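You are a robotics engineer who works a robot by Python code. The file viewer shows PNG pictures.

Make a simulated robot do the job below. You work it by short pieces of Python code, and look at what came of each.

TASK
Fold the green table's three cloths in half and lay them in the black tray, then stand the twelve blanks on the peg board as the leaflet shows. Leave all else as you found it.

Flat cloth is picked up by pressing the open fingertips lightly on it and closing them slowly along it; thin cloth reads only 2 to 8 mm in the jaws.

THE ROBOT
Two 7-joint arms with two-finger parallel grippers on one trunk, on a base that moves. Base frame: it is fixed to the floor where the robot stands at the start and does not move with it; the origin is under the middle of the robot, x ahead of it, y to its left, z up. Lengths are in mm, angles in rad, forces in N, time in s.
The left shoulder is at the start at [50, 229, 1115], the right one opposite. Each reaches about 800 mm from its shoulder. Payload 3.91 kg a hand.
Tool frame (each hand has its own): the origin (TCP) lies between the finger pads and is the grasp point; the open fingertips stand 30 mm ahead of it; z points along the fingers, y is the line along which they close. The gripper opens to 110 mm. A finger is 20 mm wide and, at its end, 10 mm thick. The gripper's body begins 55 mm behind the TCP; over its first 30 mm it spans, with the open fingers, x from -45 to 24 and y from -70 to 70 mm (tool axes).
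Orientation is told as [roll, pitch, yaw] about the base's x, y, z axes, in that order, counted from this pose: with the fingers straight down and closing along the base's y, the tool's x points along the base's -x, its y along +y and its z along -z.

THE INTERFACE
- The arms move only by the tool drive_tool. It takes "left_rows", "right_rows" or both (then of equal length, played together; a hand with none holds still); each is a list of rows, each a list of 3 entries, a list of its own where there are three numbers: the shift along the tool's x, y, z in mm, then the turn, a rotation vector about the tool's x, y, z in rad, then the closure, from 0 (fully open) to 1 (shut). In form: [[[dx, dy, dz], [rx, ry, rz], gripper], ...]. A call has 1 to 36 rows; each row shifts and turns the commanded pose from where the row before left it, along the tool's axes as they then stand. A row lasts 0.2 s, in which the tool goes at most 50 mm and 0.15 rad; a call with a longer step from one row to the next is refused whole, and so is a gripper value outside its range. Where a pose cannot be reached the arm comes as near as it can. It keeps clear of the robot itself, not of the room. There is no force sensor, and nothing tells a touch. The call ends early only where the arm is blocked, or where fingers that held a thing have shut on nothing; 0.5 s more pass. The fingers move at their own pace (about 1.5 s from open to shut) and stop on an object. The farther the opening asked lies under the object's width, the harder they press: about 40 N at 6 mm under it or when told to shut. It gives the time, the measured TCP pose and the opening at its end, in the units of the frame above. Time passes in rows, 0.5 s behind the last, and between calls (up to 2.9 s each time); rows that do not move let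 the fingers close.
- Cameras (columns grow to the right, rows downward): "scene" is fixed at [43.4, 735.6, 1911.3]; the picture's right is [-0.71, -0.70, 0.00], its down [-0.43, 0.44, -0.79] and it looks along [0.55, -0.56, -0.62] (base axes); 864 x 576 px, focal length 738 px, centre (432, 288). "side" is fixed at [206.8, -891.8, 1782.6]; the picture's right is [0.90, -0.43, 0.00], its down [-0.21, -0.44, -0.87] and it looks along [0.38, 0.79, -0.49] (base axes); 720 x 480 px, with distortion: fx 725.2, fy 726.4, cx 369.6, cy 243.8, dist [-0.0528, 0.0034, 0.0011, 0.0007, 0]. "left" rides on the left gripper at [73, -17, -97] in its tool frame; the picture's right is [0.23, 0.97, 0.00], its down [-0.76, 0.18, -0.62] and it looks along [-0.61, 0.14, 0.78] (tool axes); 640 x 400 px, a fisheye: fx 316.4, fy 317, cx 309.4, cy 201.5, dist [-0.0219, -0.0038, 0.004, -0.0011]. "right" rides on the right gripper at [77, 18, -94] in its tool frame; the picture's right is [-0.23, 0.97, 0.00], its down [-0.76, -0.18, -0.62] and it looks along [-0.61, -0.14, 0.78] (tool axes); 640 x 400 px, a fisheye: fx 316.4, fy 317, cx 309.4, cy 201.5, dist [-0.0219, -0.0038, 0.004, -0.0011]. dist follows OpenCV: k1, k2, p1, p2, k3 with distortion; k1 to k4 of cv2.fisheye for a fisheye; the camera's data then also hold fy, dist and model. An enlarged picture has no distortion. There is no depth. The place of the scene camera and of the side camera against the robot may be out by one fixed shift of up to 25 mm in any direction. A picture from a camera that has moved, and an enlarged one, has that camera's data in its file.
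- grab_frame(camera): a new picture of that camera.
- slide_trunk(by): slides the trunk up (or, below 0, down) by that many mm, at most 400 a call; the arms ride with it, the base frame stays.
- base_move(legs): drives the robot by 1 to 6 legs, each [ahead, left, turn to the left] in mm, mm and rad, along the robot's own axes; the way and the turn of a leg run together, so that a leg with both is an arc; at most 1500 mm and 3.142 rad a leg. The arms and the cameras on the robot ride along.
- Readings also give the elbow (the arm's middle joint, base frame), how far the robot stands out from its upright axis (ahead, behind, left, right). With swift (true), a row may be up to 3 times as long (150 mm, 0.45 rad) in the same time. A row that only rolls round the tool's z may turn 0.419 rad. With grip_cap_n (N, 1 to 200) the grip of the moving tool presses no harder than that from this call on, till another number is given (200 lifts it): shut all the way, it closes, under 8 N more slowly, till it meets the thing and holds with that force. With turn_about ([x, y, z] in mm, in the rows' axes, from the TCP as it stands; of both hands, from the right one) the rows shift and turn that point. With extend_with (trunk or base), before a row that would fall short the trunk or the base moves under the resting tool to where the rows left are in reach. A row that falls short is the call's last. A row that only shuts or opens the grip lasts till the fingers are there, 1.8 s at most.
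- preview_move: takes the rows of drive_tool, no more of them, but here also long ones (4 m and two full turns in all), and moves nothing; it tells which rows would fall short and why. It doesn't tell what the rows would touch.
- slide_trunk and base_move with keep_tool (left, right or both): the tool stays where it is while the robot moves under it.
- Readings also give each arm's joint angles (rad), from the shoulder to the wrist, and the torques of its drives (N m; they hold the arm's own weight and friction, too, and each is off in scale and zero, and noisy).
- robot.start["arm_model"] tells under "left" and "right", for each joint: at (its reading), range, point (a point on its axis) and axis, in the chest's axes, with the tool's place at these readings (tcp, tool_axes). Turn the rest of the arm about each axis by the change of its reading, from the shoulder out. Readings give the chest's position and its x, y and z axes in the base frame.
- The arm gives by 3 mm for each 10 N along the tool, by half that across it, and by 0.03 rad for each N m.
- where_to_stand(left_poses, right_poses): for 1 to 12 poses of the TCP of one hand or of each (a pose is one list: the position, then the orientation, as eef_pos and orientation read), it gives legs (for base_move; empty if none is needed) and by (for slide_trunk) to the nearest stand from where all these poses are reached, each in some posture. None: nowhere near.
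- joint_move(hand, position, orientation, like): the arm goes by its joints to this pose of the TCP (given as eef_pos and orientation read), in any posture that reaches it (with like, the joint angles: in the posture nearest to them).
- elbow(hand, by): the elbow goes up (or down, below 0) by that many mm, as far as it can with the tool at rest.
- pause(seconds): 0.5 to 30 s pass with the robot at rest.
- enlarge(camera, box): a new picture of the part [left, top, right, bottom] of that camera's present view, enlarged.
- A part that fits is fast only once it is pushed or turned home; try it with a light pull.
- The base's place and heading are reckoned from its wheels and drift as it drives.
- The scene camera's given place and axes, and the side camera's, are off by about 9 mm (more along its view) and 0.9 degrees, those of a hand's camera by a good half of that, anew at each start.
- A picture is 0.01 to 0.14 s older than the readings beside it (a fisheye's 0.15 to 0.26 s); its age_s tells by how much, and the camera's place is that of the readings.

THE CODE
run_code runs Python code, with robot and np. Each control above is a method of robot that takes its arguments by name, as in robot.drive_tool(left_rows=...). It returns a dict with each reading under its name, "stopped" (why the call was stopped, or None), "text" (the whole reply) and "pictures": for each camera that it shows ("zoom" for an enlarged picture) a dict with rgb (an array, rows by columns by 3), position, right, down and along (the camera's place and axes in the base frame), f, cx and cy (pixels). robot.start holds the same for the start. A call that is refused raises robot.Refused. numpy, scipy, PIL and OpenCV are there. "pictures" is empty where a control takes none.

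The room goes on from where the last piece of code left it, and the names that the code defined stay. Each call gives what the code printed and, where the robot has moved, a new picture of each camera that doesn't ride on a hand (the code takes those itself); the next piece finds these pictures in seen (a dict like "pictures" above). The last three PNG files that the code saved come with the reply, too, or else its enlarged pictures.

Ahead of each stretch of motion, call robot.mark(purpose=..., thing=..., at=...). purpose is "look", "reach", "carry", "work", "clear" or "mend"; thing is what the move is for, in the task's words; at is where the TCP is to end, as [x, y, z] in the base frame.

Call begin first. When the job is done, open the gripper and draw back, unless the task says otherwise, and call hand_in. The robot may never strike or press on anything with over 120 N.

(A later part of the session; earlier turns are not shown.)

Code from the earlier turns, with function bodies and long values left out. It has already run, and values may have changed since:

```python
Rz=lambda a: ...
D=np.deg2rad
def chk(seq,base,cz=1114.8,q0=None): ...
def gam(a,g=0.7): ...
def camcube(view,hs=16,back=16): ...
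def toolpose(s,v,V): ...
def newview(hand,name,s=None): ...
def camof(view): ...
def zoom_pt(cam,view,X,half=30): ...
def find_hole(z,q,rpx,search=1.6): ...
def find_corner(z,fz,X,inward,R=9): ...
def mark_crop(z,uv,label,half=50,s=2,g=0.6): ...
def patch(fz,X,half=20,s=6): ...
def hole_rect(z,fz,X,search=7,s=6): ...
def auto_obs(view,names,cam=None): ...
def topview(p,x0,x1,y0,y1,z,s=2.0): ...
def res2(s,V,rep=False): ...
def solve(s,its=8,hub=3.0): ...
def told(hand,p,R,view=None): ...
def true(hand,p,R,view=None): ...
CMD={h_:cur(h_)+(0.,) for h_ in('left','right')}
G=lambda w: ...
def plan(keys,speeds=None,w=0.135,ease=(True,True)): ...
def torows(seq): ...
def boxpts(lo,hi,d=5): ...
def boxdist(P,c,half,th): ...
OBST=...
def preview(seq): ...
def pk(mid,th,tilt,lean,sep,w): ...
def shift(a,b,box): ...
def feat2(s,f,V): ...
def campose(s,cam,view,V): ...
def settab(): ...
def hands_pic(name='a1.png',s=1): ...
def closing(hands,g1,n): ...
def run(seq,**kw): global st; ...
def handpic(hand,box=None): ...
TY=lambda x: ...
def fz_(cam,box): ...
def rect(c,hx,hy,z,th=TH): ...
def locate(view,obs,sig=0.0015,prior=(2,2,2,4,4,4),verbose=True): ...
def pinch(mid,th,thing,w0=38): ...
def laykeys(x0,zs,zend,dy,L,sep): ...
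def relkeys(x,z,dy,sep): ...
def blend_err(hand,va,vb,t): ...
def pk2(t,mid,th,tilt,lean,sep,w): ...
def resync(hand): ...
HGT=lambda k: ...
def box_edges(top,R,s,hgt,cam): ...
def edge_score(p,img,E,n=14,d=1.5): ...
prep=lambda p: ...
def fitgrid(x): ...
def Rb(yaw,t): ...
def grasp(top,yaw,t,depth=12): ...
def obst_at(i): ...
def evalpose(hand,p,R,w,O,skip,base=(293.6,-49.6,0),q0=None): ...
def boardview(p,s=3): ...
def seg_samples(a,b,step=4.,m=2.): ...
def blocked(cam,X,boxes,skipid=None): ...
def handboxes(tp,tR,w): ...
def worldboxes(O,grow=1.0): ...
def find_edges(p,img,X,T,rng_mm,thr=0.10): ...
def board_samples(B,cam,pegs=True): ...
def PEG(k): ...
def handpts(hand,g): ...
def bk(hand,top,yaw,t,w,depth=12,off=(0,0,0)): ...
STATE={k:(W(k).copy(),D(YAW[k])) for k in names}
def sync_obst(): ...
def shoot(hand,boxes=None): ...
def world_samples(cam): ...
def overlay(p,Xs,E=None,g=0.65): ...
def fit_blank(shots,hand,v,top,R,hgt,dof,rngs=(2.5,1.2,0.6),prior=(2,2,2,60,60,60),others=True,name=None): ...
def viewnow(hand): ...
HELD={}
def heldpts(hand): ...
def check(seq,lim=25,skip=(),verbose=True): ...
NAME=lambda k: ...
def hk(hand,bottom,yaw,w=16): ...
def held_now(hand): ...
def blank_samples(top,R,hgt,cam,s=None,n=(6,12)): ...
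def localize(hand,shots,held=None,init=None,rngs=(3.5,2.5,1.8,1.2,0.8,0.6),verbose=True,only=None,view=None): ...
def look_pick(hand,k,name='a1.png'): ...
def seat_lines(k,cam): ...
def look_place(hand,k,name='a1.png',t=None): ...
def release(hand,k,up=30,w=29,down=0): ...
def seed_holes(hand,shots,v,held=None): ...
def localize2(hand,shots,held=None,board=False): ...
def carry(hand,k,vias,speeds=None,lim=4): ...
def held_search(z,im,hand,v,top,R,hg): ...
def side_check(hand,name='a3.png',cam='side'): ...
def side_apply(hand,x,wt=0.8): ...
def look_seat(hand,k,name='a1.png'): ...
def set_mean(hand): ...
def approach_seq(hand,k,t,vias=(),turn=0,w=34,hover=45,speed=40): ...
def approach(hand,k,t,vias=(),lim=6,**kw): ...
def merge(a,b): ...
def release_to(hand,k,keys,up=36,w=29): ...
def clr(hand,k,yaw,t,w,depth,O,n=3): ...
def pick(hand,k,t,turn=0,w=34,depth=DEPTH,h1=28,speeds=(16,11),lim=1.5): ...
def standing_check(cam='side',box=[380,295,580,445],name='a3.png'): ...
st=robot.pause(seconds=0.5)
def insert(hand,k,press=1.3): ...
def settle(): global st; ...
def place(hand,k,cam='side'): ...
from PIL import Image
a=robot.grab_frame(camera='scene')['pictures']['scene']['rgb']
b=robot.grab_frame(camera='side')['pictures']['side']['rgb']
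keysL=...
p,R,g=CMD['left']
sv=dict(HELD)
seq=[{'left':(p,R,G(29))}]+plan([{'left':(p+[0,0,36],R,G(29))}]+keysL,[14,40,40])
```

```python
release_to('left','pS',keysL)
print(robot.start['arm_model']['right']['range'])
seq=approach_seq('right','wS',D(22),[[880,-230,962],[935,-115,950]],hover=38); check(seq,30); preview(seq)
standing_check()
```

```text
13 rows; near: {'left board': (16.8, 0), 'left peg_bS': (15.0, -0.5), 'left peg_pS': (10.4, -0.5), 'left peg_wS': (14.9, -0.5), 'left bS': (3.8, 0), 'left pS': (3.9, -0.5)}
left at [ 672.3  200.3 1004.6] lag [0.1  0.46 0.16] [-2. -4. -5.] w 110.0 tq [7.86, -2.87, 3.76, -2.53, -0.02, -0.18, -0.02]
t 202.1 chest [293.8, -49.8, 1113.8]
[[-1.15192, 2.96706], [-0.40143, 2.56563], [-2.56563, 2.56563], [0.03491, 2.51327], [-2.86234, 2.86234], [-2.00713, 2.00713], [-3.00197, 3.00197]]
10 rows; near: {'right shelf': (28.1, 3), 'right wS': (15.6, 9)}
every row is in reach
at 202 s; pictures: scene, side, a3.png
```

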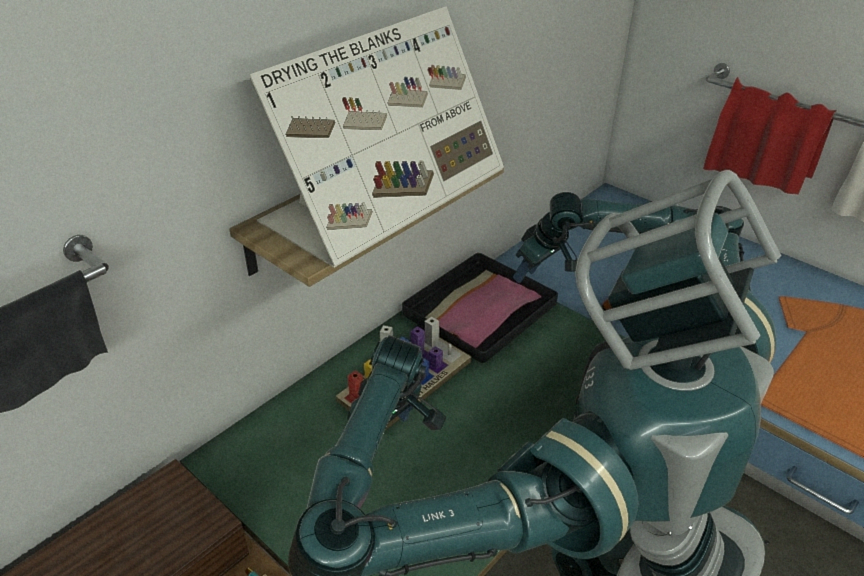

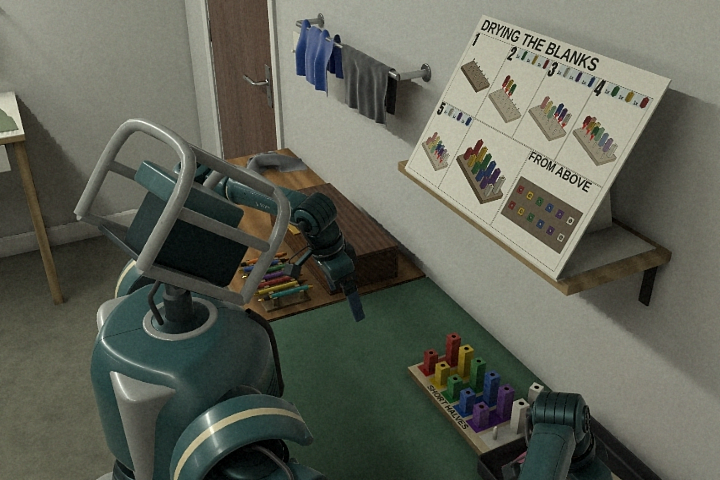

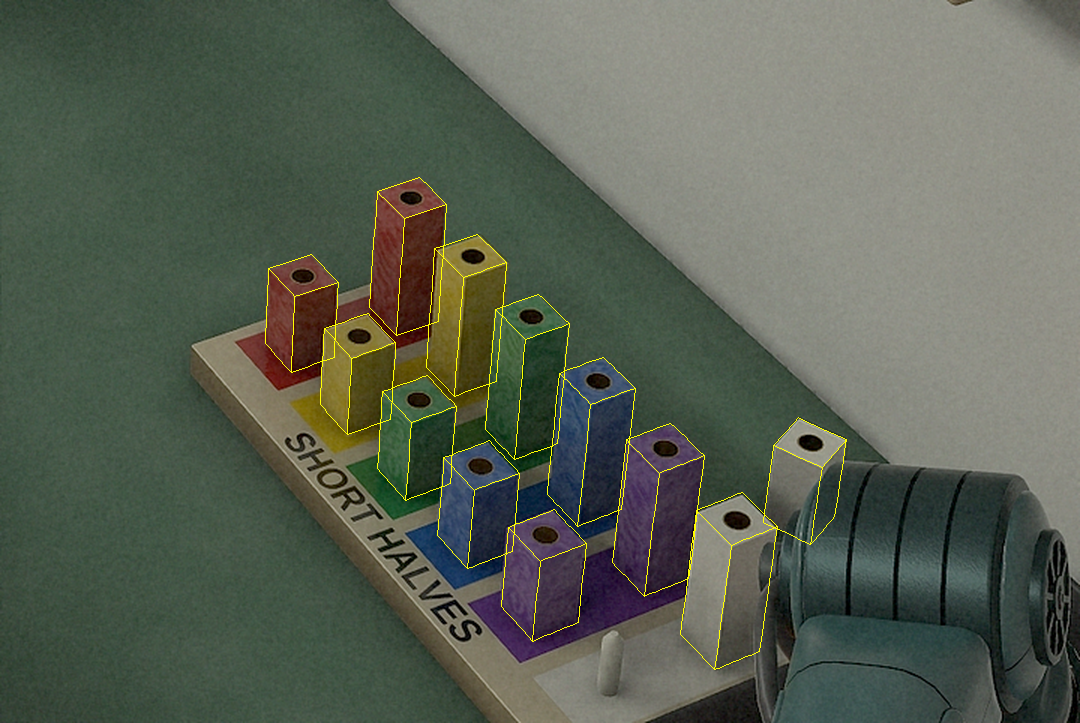

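```python
vias=[[892,-235,950],[936,-120,942]]
seq=approach_seq('right','wS',D(22),vias,hover=38); wv=check(seq,45)
approach('right','wS',D(22),vias,hover=38,lim=12)
settle(); look_pick('right','wS')
print(st['right_joint angles'])
```

```text
10 rows; near: {'right shelf': (36.3, 2), 'right wL': (35.4, 5.5), 'right wS': (15.6, 9), 'right wall': (38.8, 9), 'right bL': (42.9, 9)}
10 rows; near: {'right wS': (15.6, 9)}
right at [943.5 -79.3 909.8] lag [-0.19 -0.04 -0.31] [-6.  0. -1.] w 34.0 tq [15.64, 0.19, 4.53, -0.4, -0.16, -0.47, -0.01]
t 204.6 chest [293.8, -49.8, 1113.8]
R89 err [ 0.37 -0.2   4.55 -4.64 -4.16 -4.73] holes 4 med 0.24 tries 3
wS moved by [ 0.02  0.04  0.    0.    0.   -4.72] (118, 0.05)
unsure
Traceback (most recent call last):
  File "code94", line 4, in <module>
    settle(); look_pick('right','wS')
              ~~~~~~~~~^^^^^^^^^^^^^^
  File "code63", line 21, in look_pick
    if med>0.22 or np.abs(x[:2]).max()>1.5 or abs(x[5])>80: print('unsure'); raise SystemExit
                                                                             ^^^^^^^^^^^^^^^^
SystemExit
at 205 s; pictures: scene, side, a1.png
```

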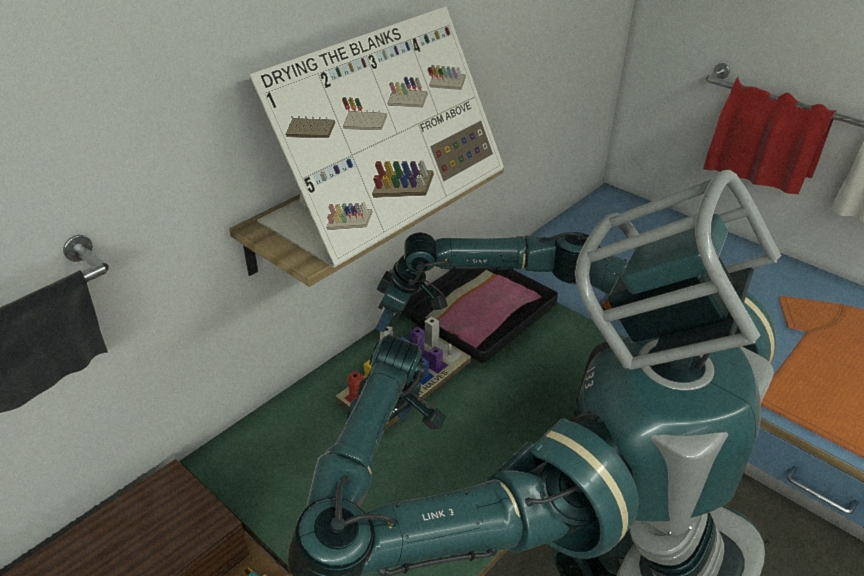

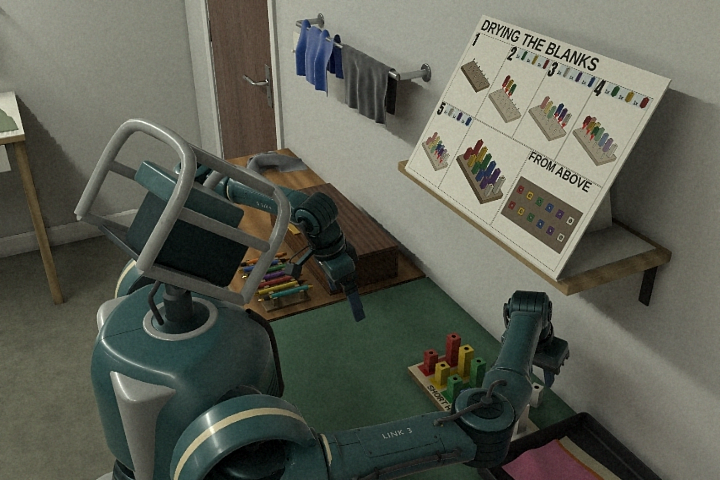

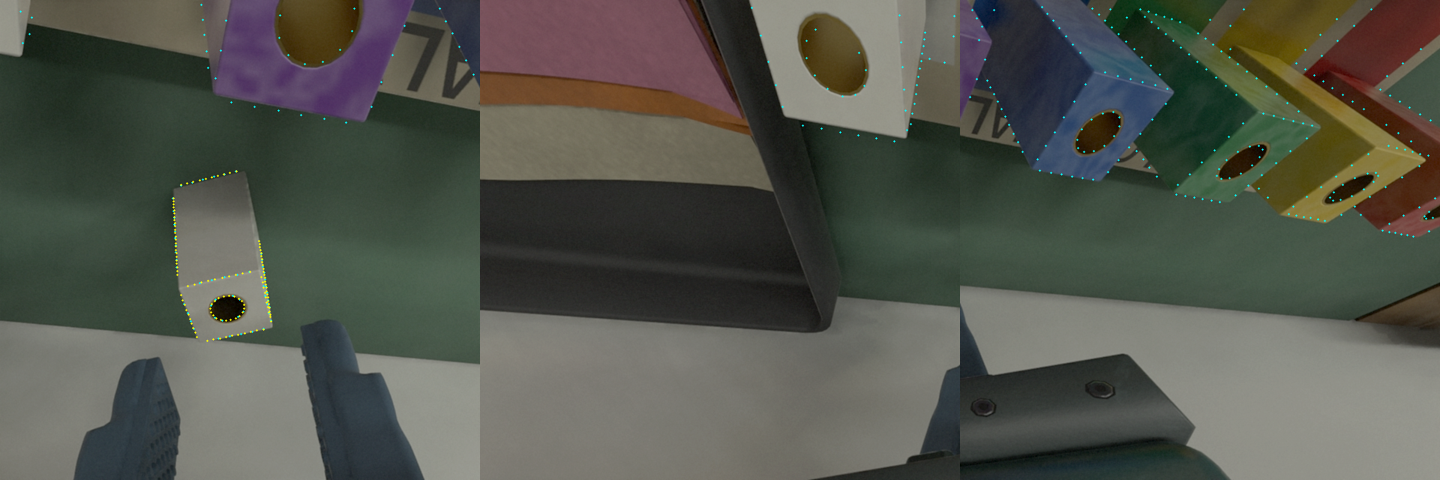

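```python
pick('right','wS',D(22),depth=6)
b,yw=held_now('right'); print(b,yw,PEG('wS'),st['right_joint angles'])
Image.fromarray(robot.grab_frame(camera='right')['pictures']['right']['rgb']).save('a1.png')
```

```text
5 rows; near: {'right wS': (6.5, 4)}
right at [944.7 -79.1 872.3] lag [ 0.58 -0.04 -0.26] [-3. -1. -1.] w 20.4 tq [15.59, 0.14, 3.89, -0.57, -0.06, -0.4, -0.08]
t 206.9 chest [293.8, -49.8, 1113.8]
[948.55 -75.33 827.27] 0.4537856055185258 [ 815.52 -132.8   843.42] [1.424, 0.143, -1.511, 0.901, -1.829, 1.147, -2.806]
at 207 s; pictures: scene, side, a1.png
```

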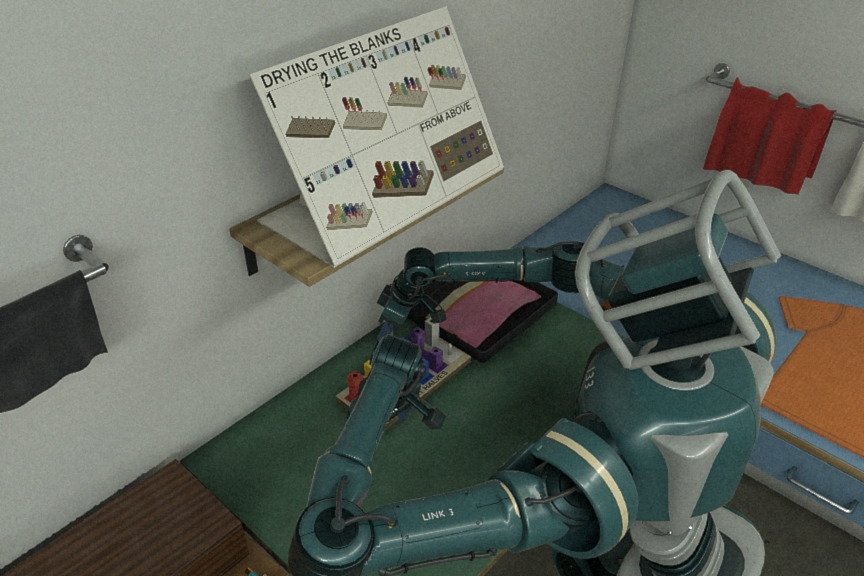

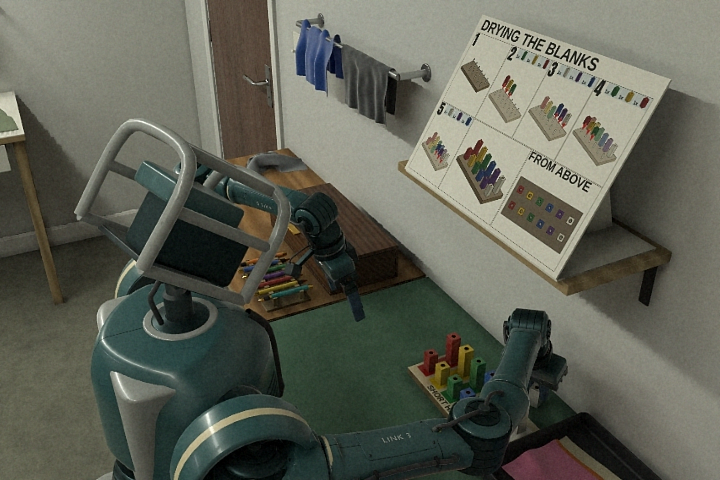

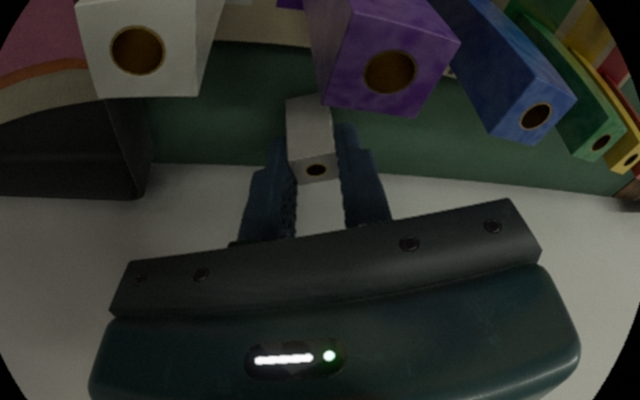

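```python
b,_=held_now('right')
carry('right','wS',[b+[0,0,45],[930,-88,912],[868,-116,920],[820,-131,902]],speeds=[22,28,36,30,12],lim=6)
settle(); look_place('right','wS','a1.png')
xs=side_check('right','a2.png','scene')
```

```text
10 rows; near: {'right bL': (18.6, -0.5), 'held pL': (13.5, 4.5), 'right shelf': (19.9, 5), 'held wL': (11.7, 6), 'held peg_wS': (13.8, 9)}
right at [ 810.  -133.9  932.5] lag [ 0.11 -0.11  0.04] [4. 1. 0.] w 20.4 tq [12.42, 0.88, 5.41, -1.74, -0.37, -0.25, -0.07]
t 209.3 chest [293.8, -49.8, 1113.8]
R92 err [ 0.3  -0.52  2.29 -0.39  0.35 -0.89] n 286 med 0.05 in 0.96
held pitch,dx,dz [ 3.   0.  -0.3] [-0.    0.    0.    8.82  0.15  0.02] (69, 0.08) bottom-peg [-0.45 -0.24 12.09] lean [ 0.93 -9.65]
scene says dx,dz [-1.12  0.94] n 46 med 0.09
at 210 s; pictures: scene, side, a1.png, a2.png
```

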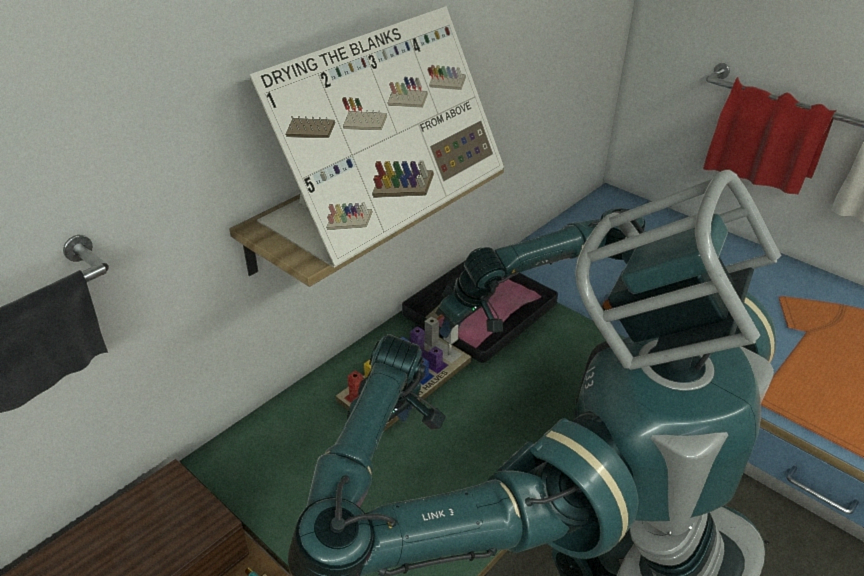

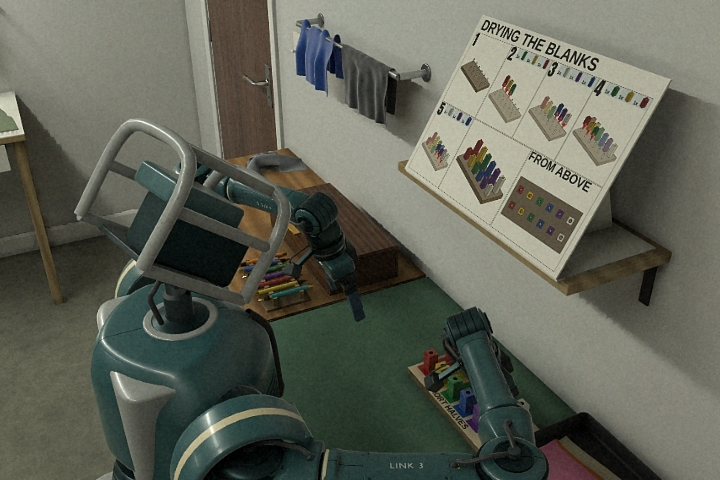

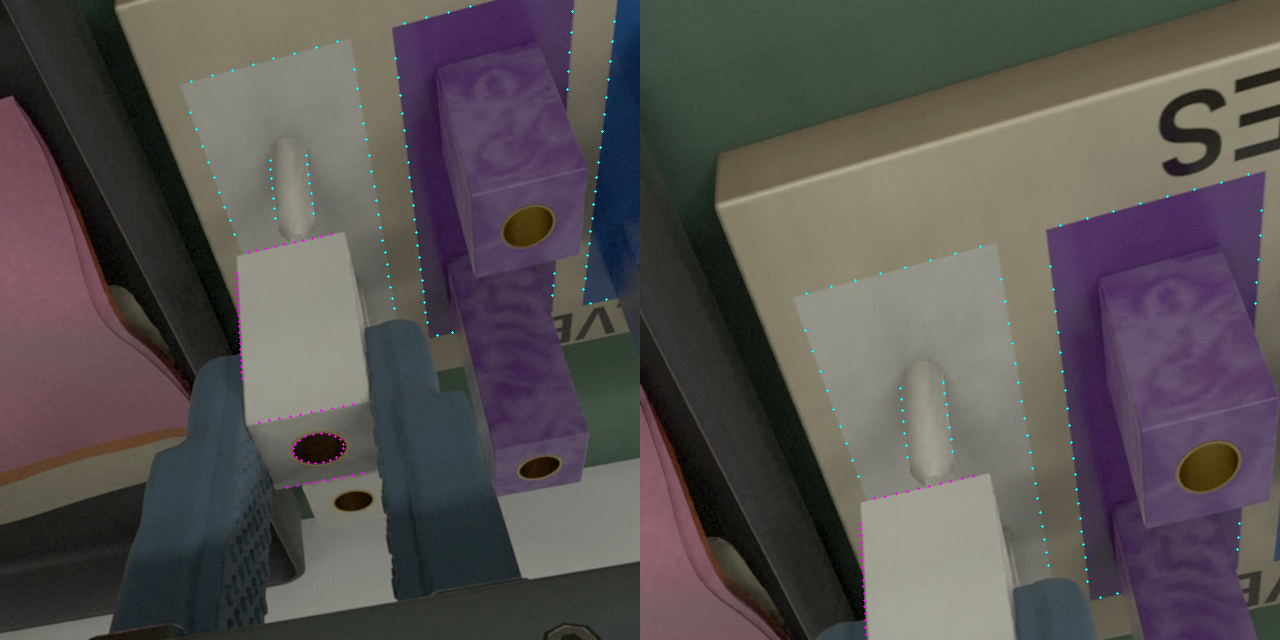

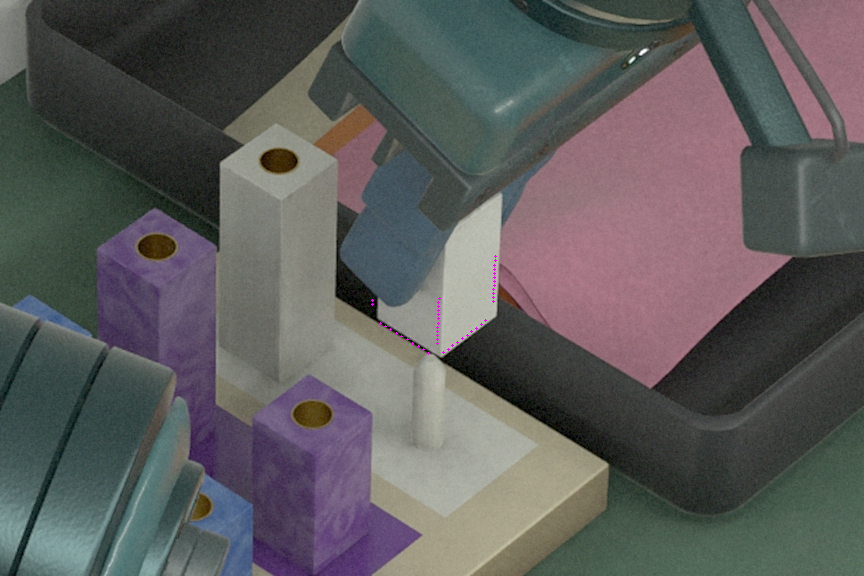

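```python
side_apply('right',xs,0.6)
insert('right','wS'); d=look_seat('right','wS','a3.png')
```

```text
right at [ 811.5 -133.6  890.3] lag [ 0.5  -0.51  0.92] [2. 1. 3.] w 20.4 tq [11.52, 0.31, 4.9, -0.6, -0.22, -0.23, -0.1]
t 211.8 chest [293.6, -49.8, 1113.8]
lag change [ 0.23 -0.43  0.86]
R95 err [ 1.35 -0.77  3.13 -3.13  1.27  0.22] n 107 med 0.02 in 1.00
slip [ 0.53  0.1  -0.37 -0.41 -0.41  0.02] (69, 0.03) bottom-seat [ 1.54 -0.29 -0.83] lean [0.51 3.15]
at 212 s; pictures: scene, side, a3.png
```

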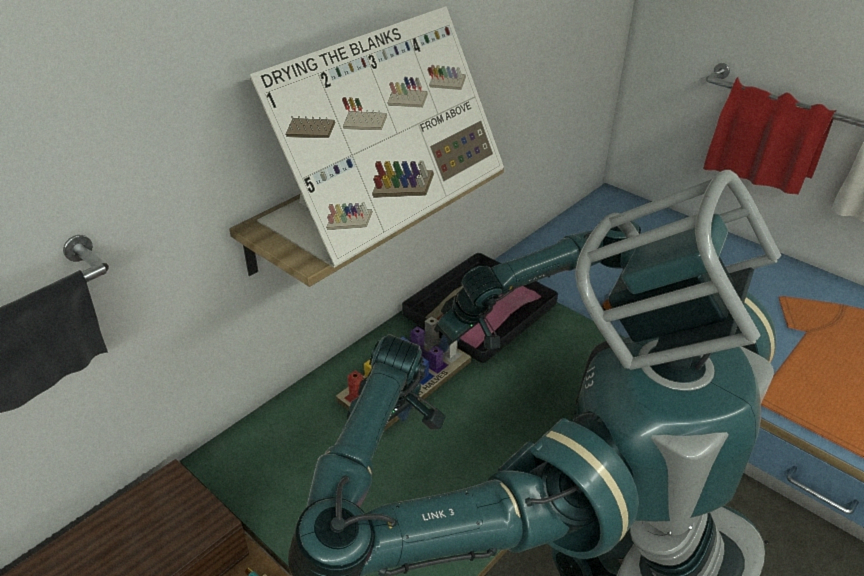

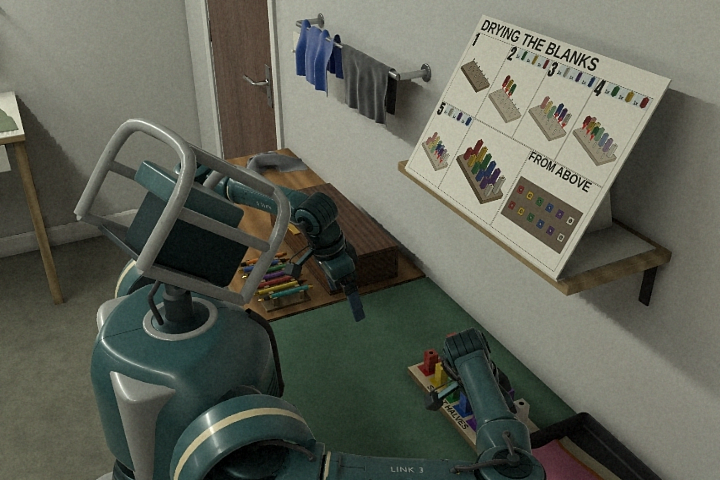

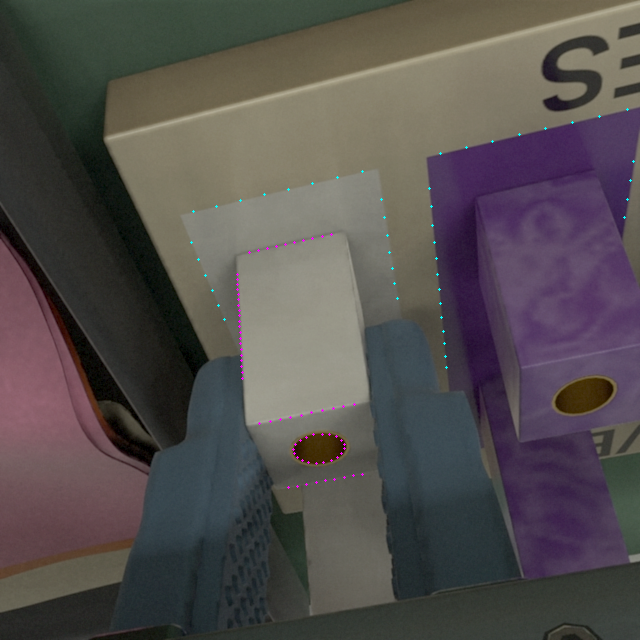

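```python
keysR=[{'right':told('right',np.array([775.,-165,962]),Rb(0,D(21)))+(G(45),)},{'right':told('right',np.array([650.,-290,1000]),Rb(0,D(15)))+(0.0,)}]
release_to('right','wS',keysR)
standing_check(name='a1.png')
z=robot.enlarge(camera='scene',box=[390,240,570,375])['pictures']['zoom']['rgb']; Image.fromarray(z).save('a2.png')
z=robot.enlarge(camera='scene',box=[290,90,510,235])['pictures']['zoom']['rgb']; Image.fromarray(z).save('a3.png')
```

```text
11 rows; near: {'right board': (16.5, 0), 'right trayL': (7.6, 0), 'right peg_pS': (15.0, 0.5), 'right peg_wS': (10.4, 1), 'right pS': (3.4, -0.5), 'right wS': (3.9, 2)}
right at [ 650.2 -290.2  997.3] lag [-0.67 -0.26 -0.41] [ 3. -2. -1.] w 110.0 tq [7.95, -0.37, 4.66, -1.81, -0.08, -0.06, -0.07]
t 214.7 chest [293.8, -49.8, 1113.8]
at 215 s; pictures: scene, side, a1.png, a2.png, a3.png
```

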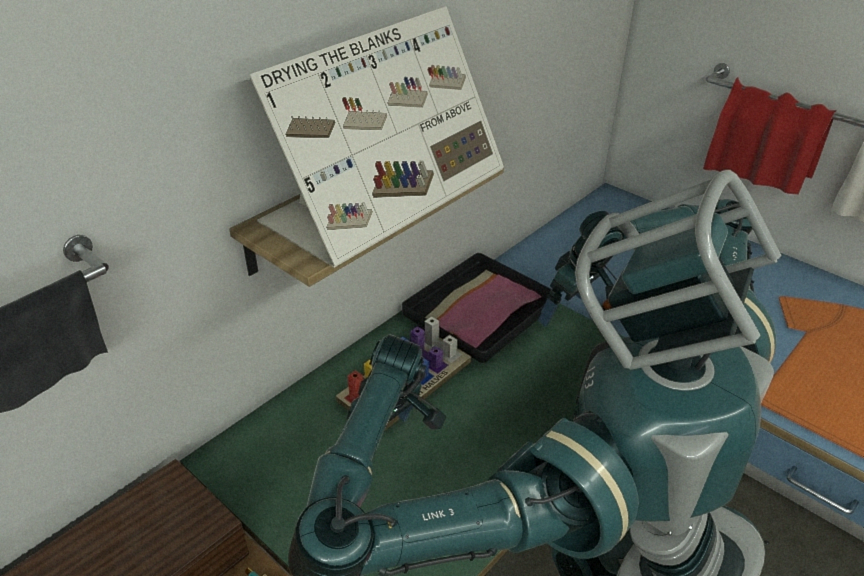

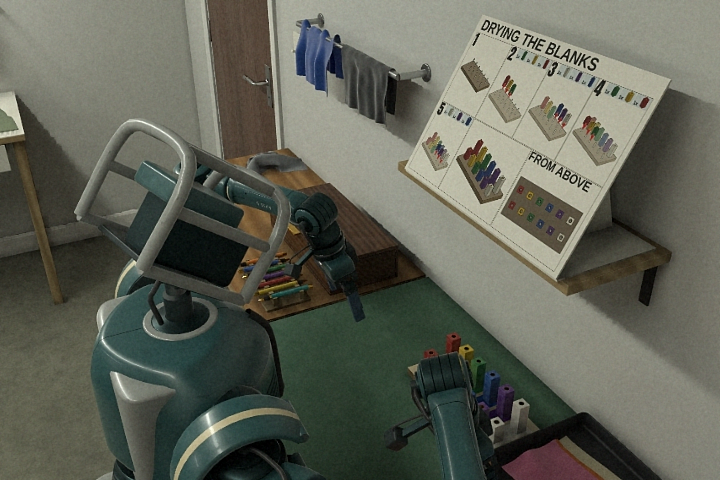

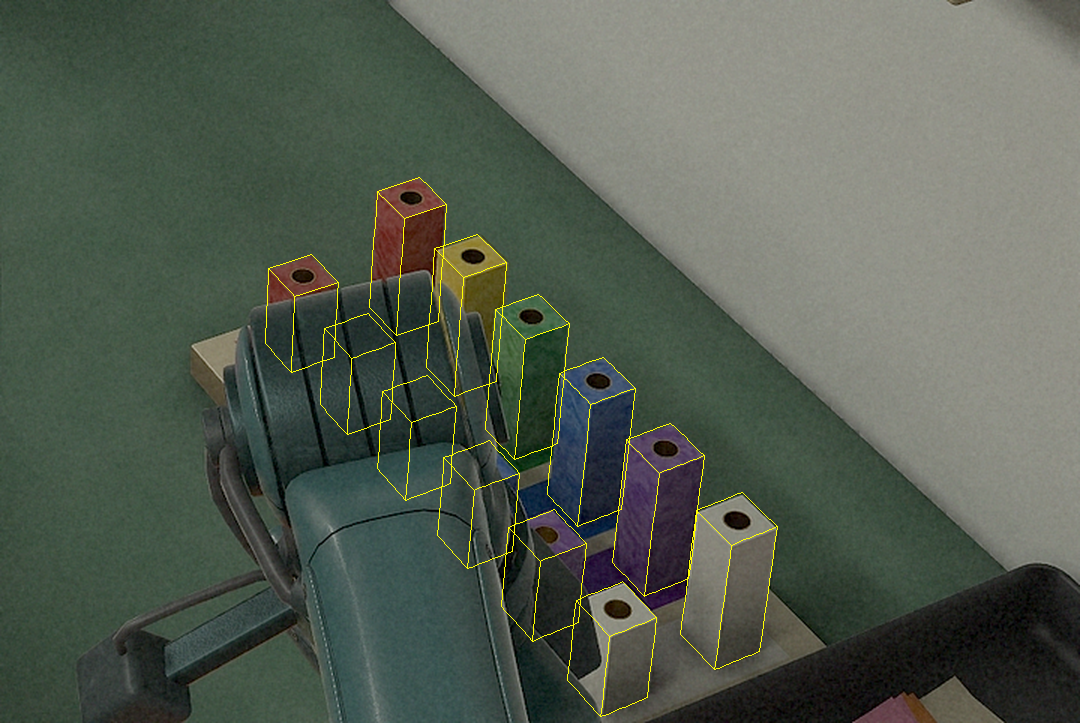

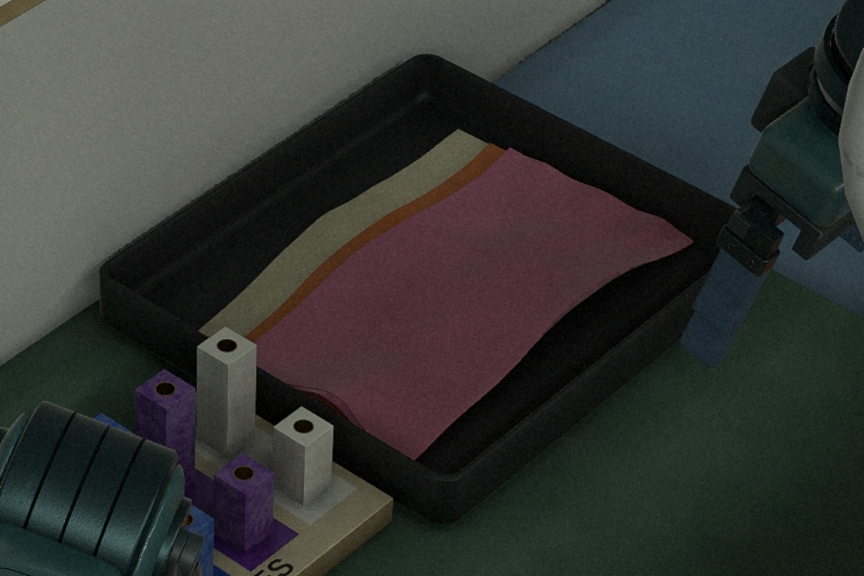

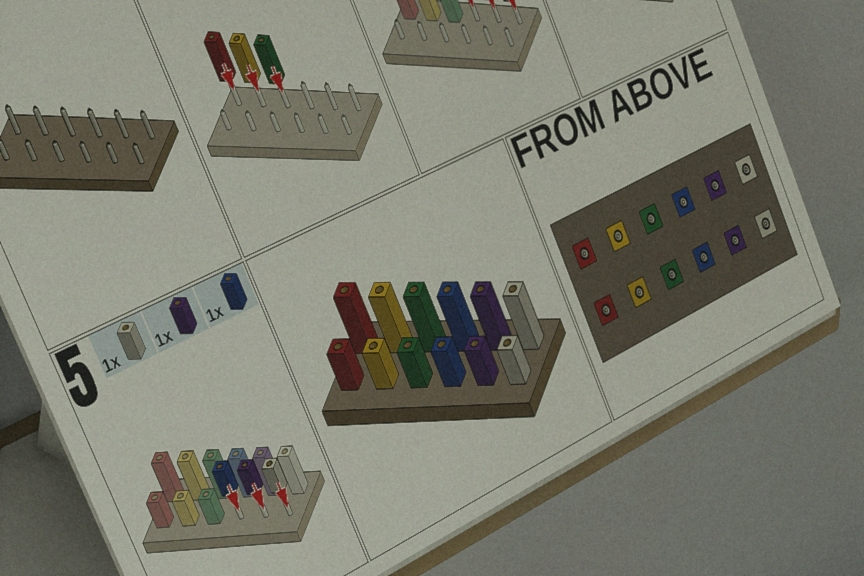

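```python
a=robot.grab_frame(camera='left')['pictures']['left']['rgb']; b=robot.grab_frame(camera='right')['pictures']['right']['rgb']
im=np.hstack([a,b]).astype(float); im=(255*(im/255)**0.7).astype(np.uint8); Image.fromarray(im).save('a1.png')
out=[]
for cam,box in(('left',[0,60,220,280]),('right',[420,60,640,280])):
    out.append(np.array(Image.fromarray(robot.enlarge(camera=cam,box=box)['pictures']['zoom']['rgb']).resize((640,640))))
im=(255*(np.hstack(out)/255)**0.7).astype(np.uint8); Image.fromarray(im).save('a2.png')
```

```text
at 215 s; pictures: a1.png, a2.png
```

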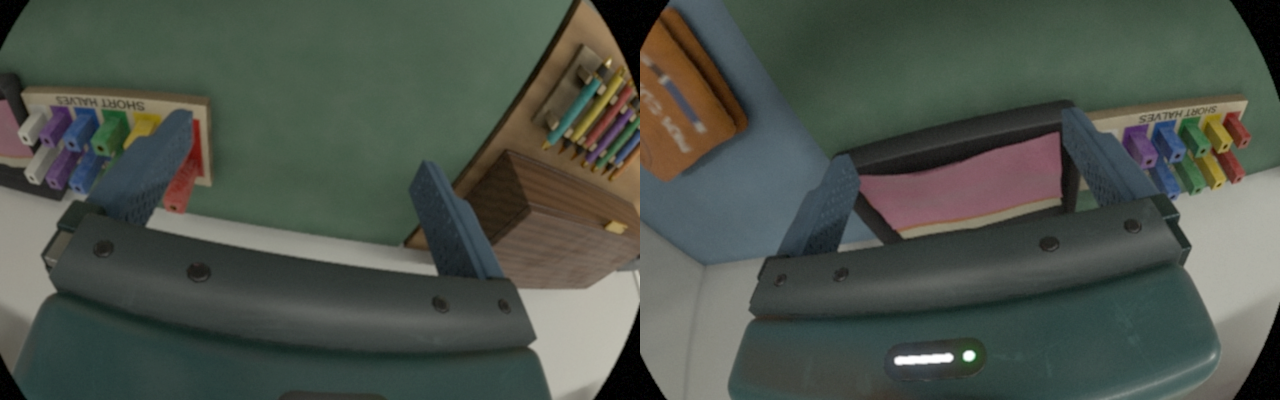

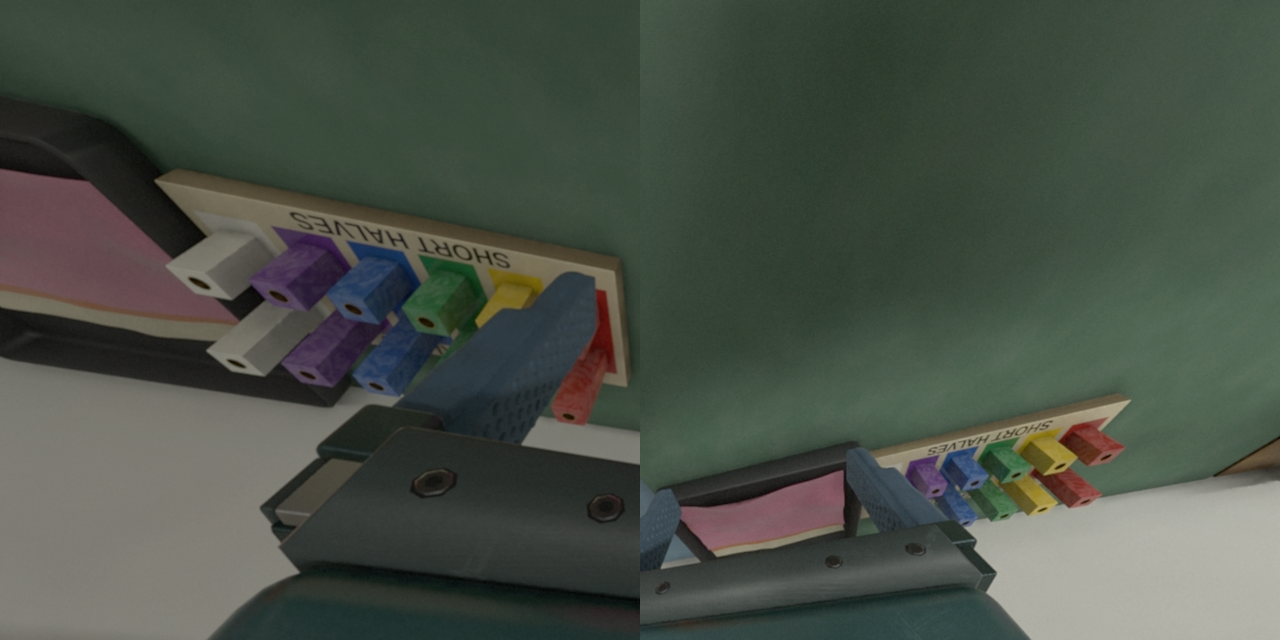

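Request:
hand_in()

```text
Handed in.
```

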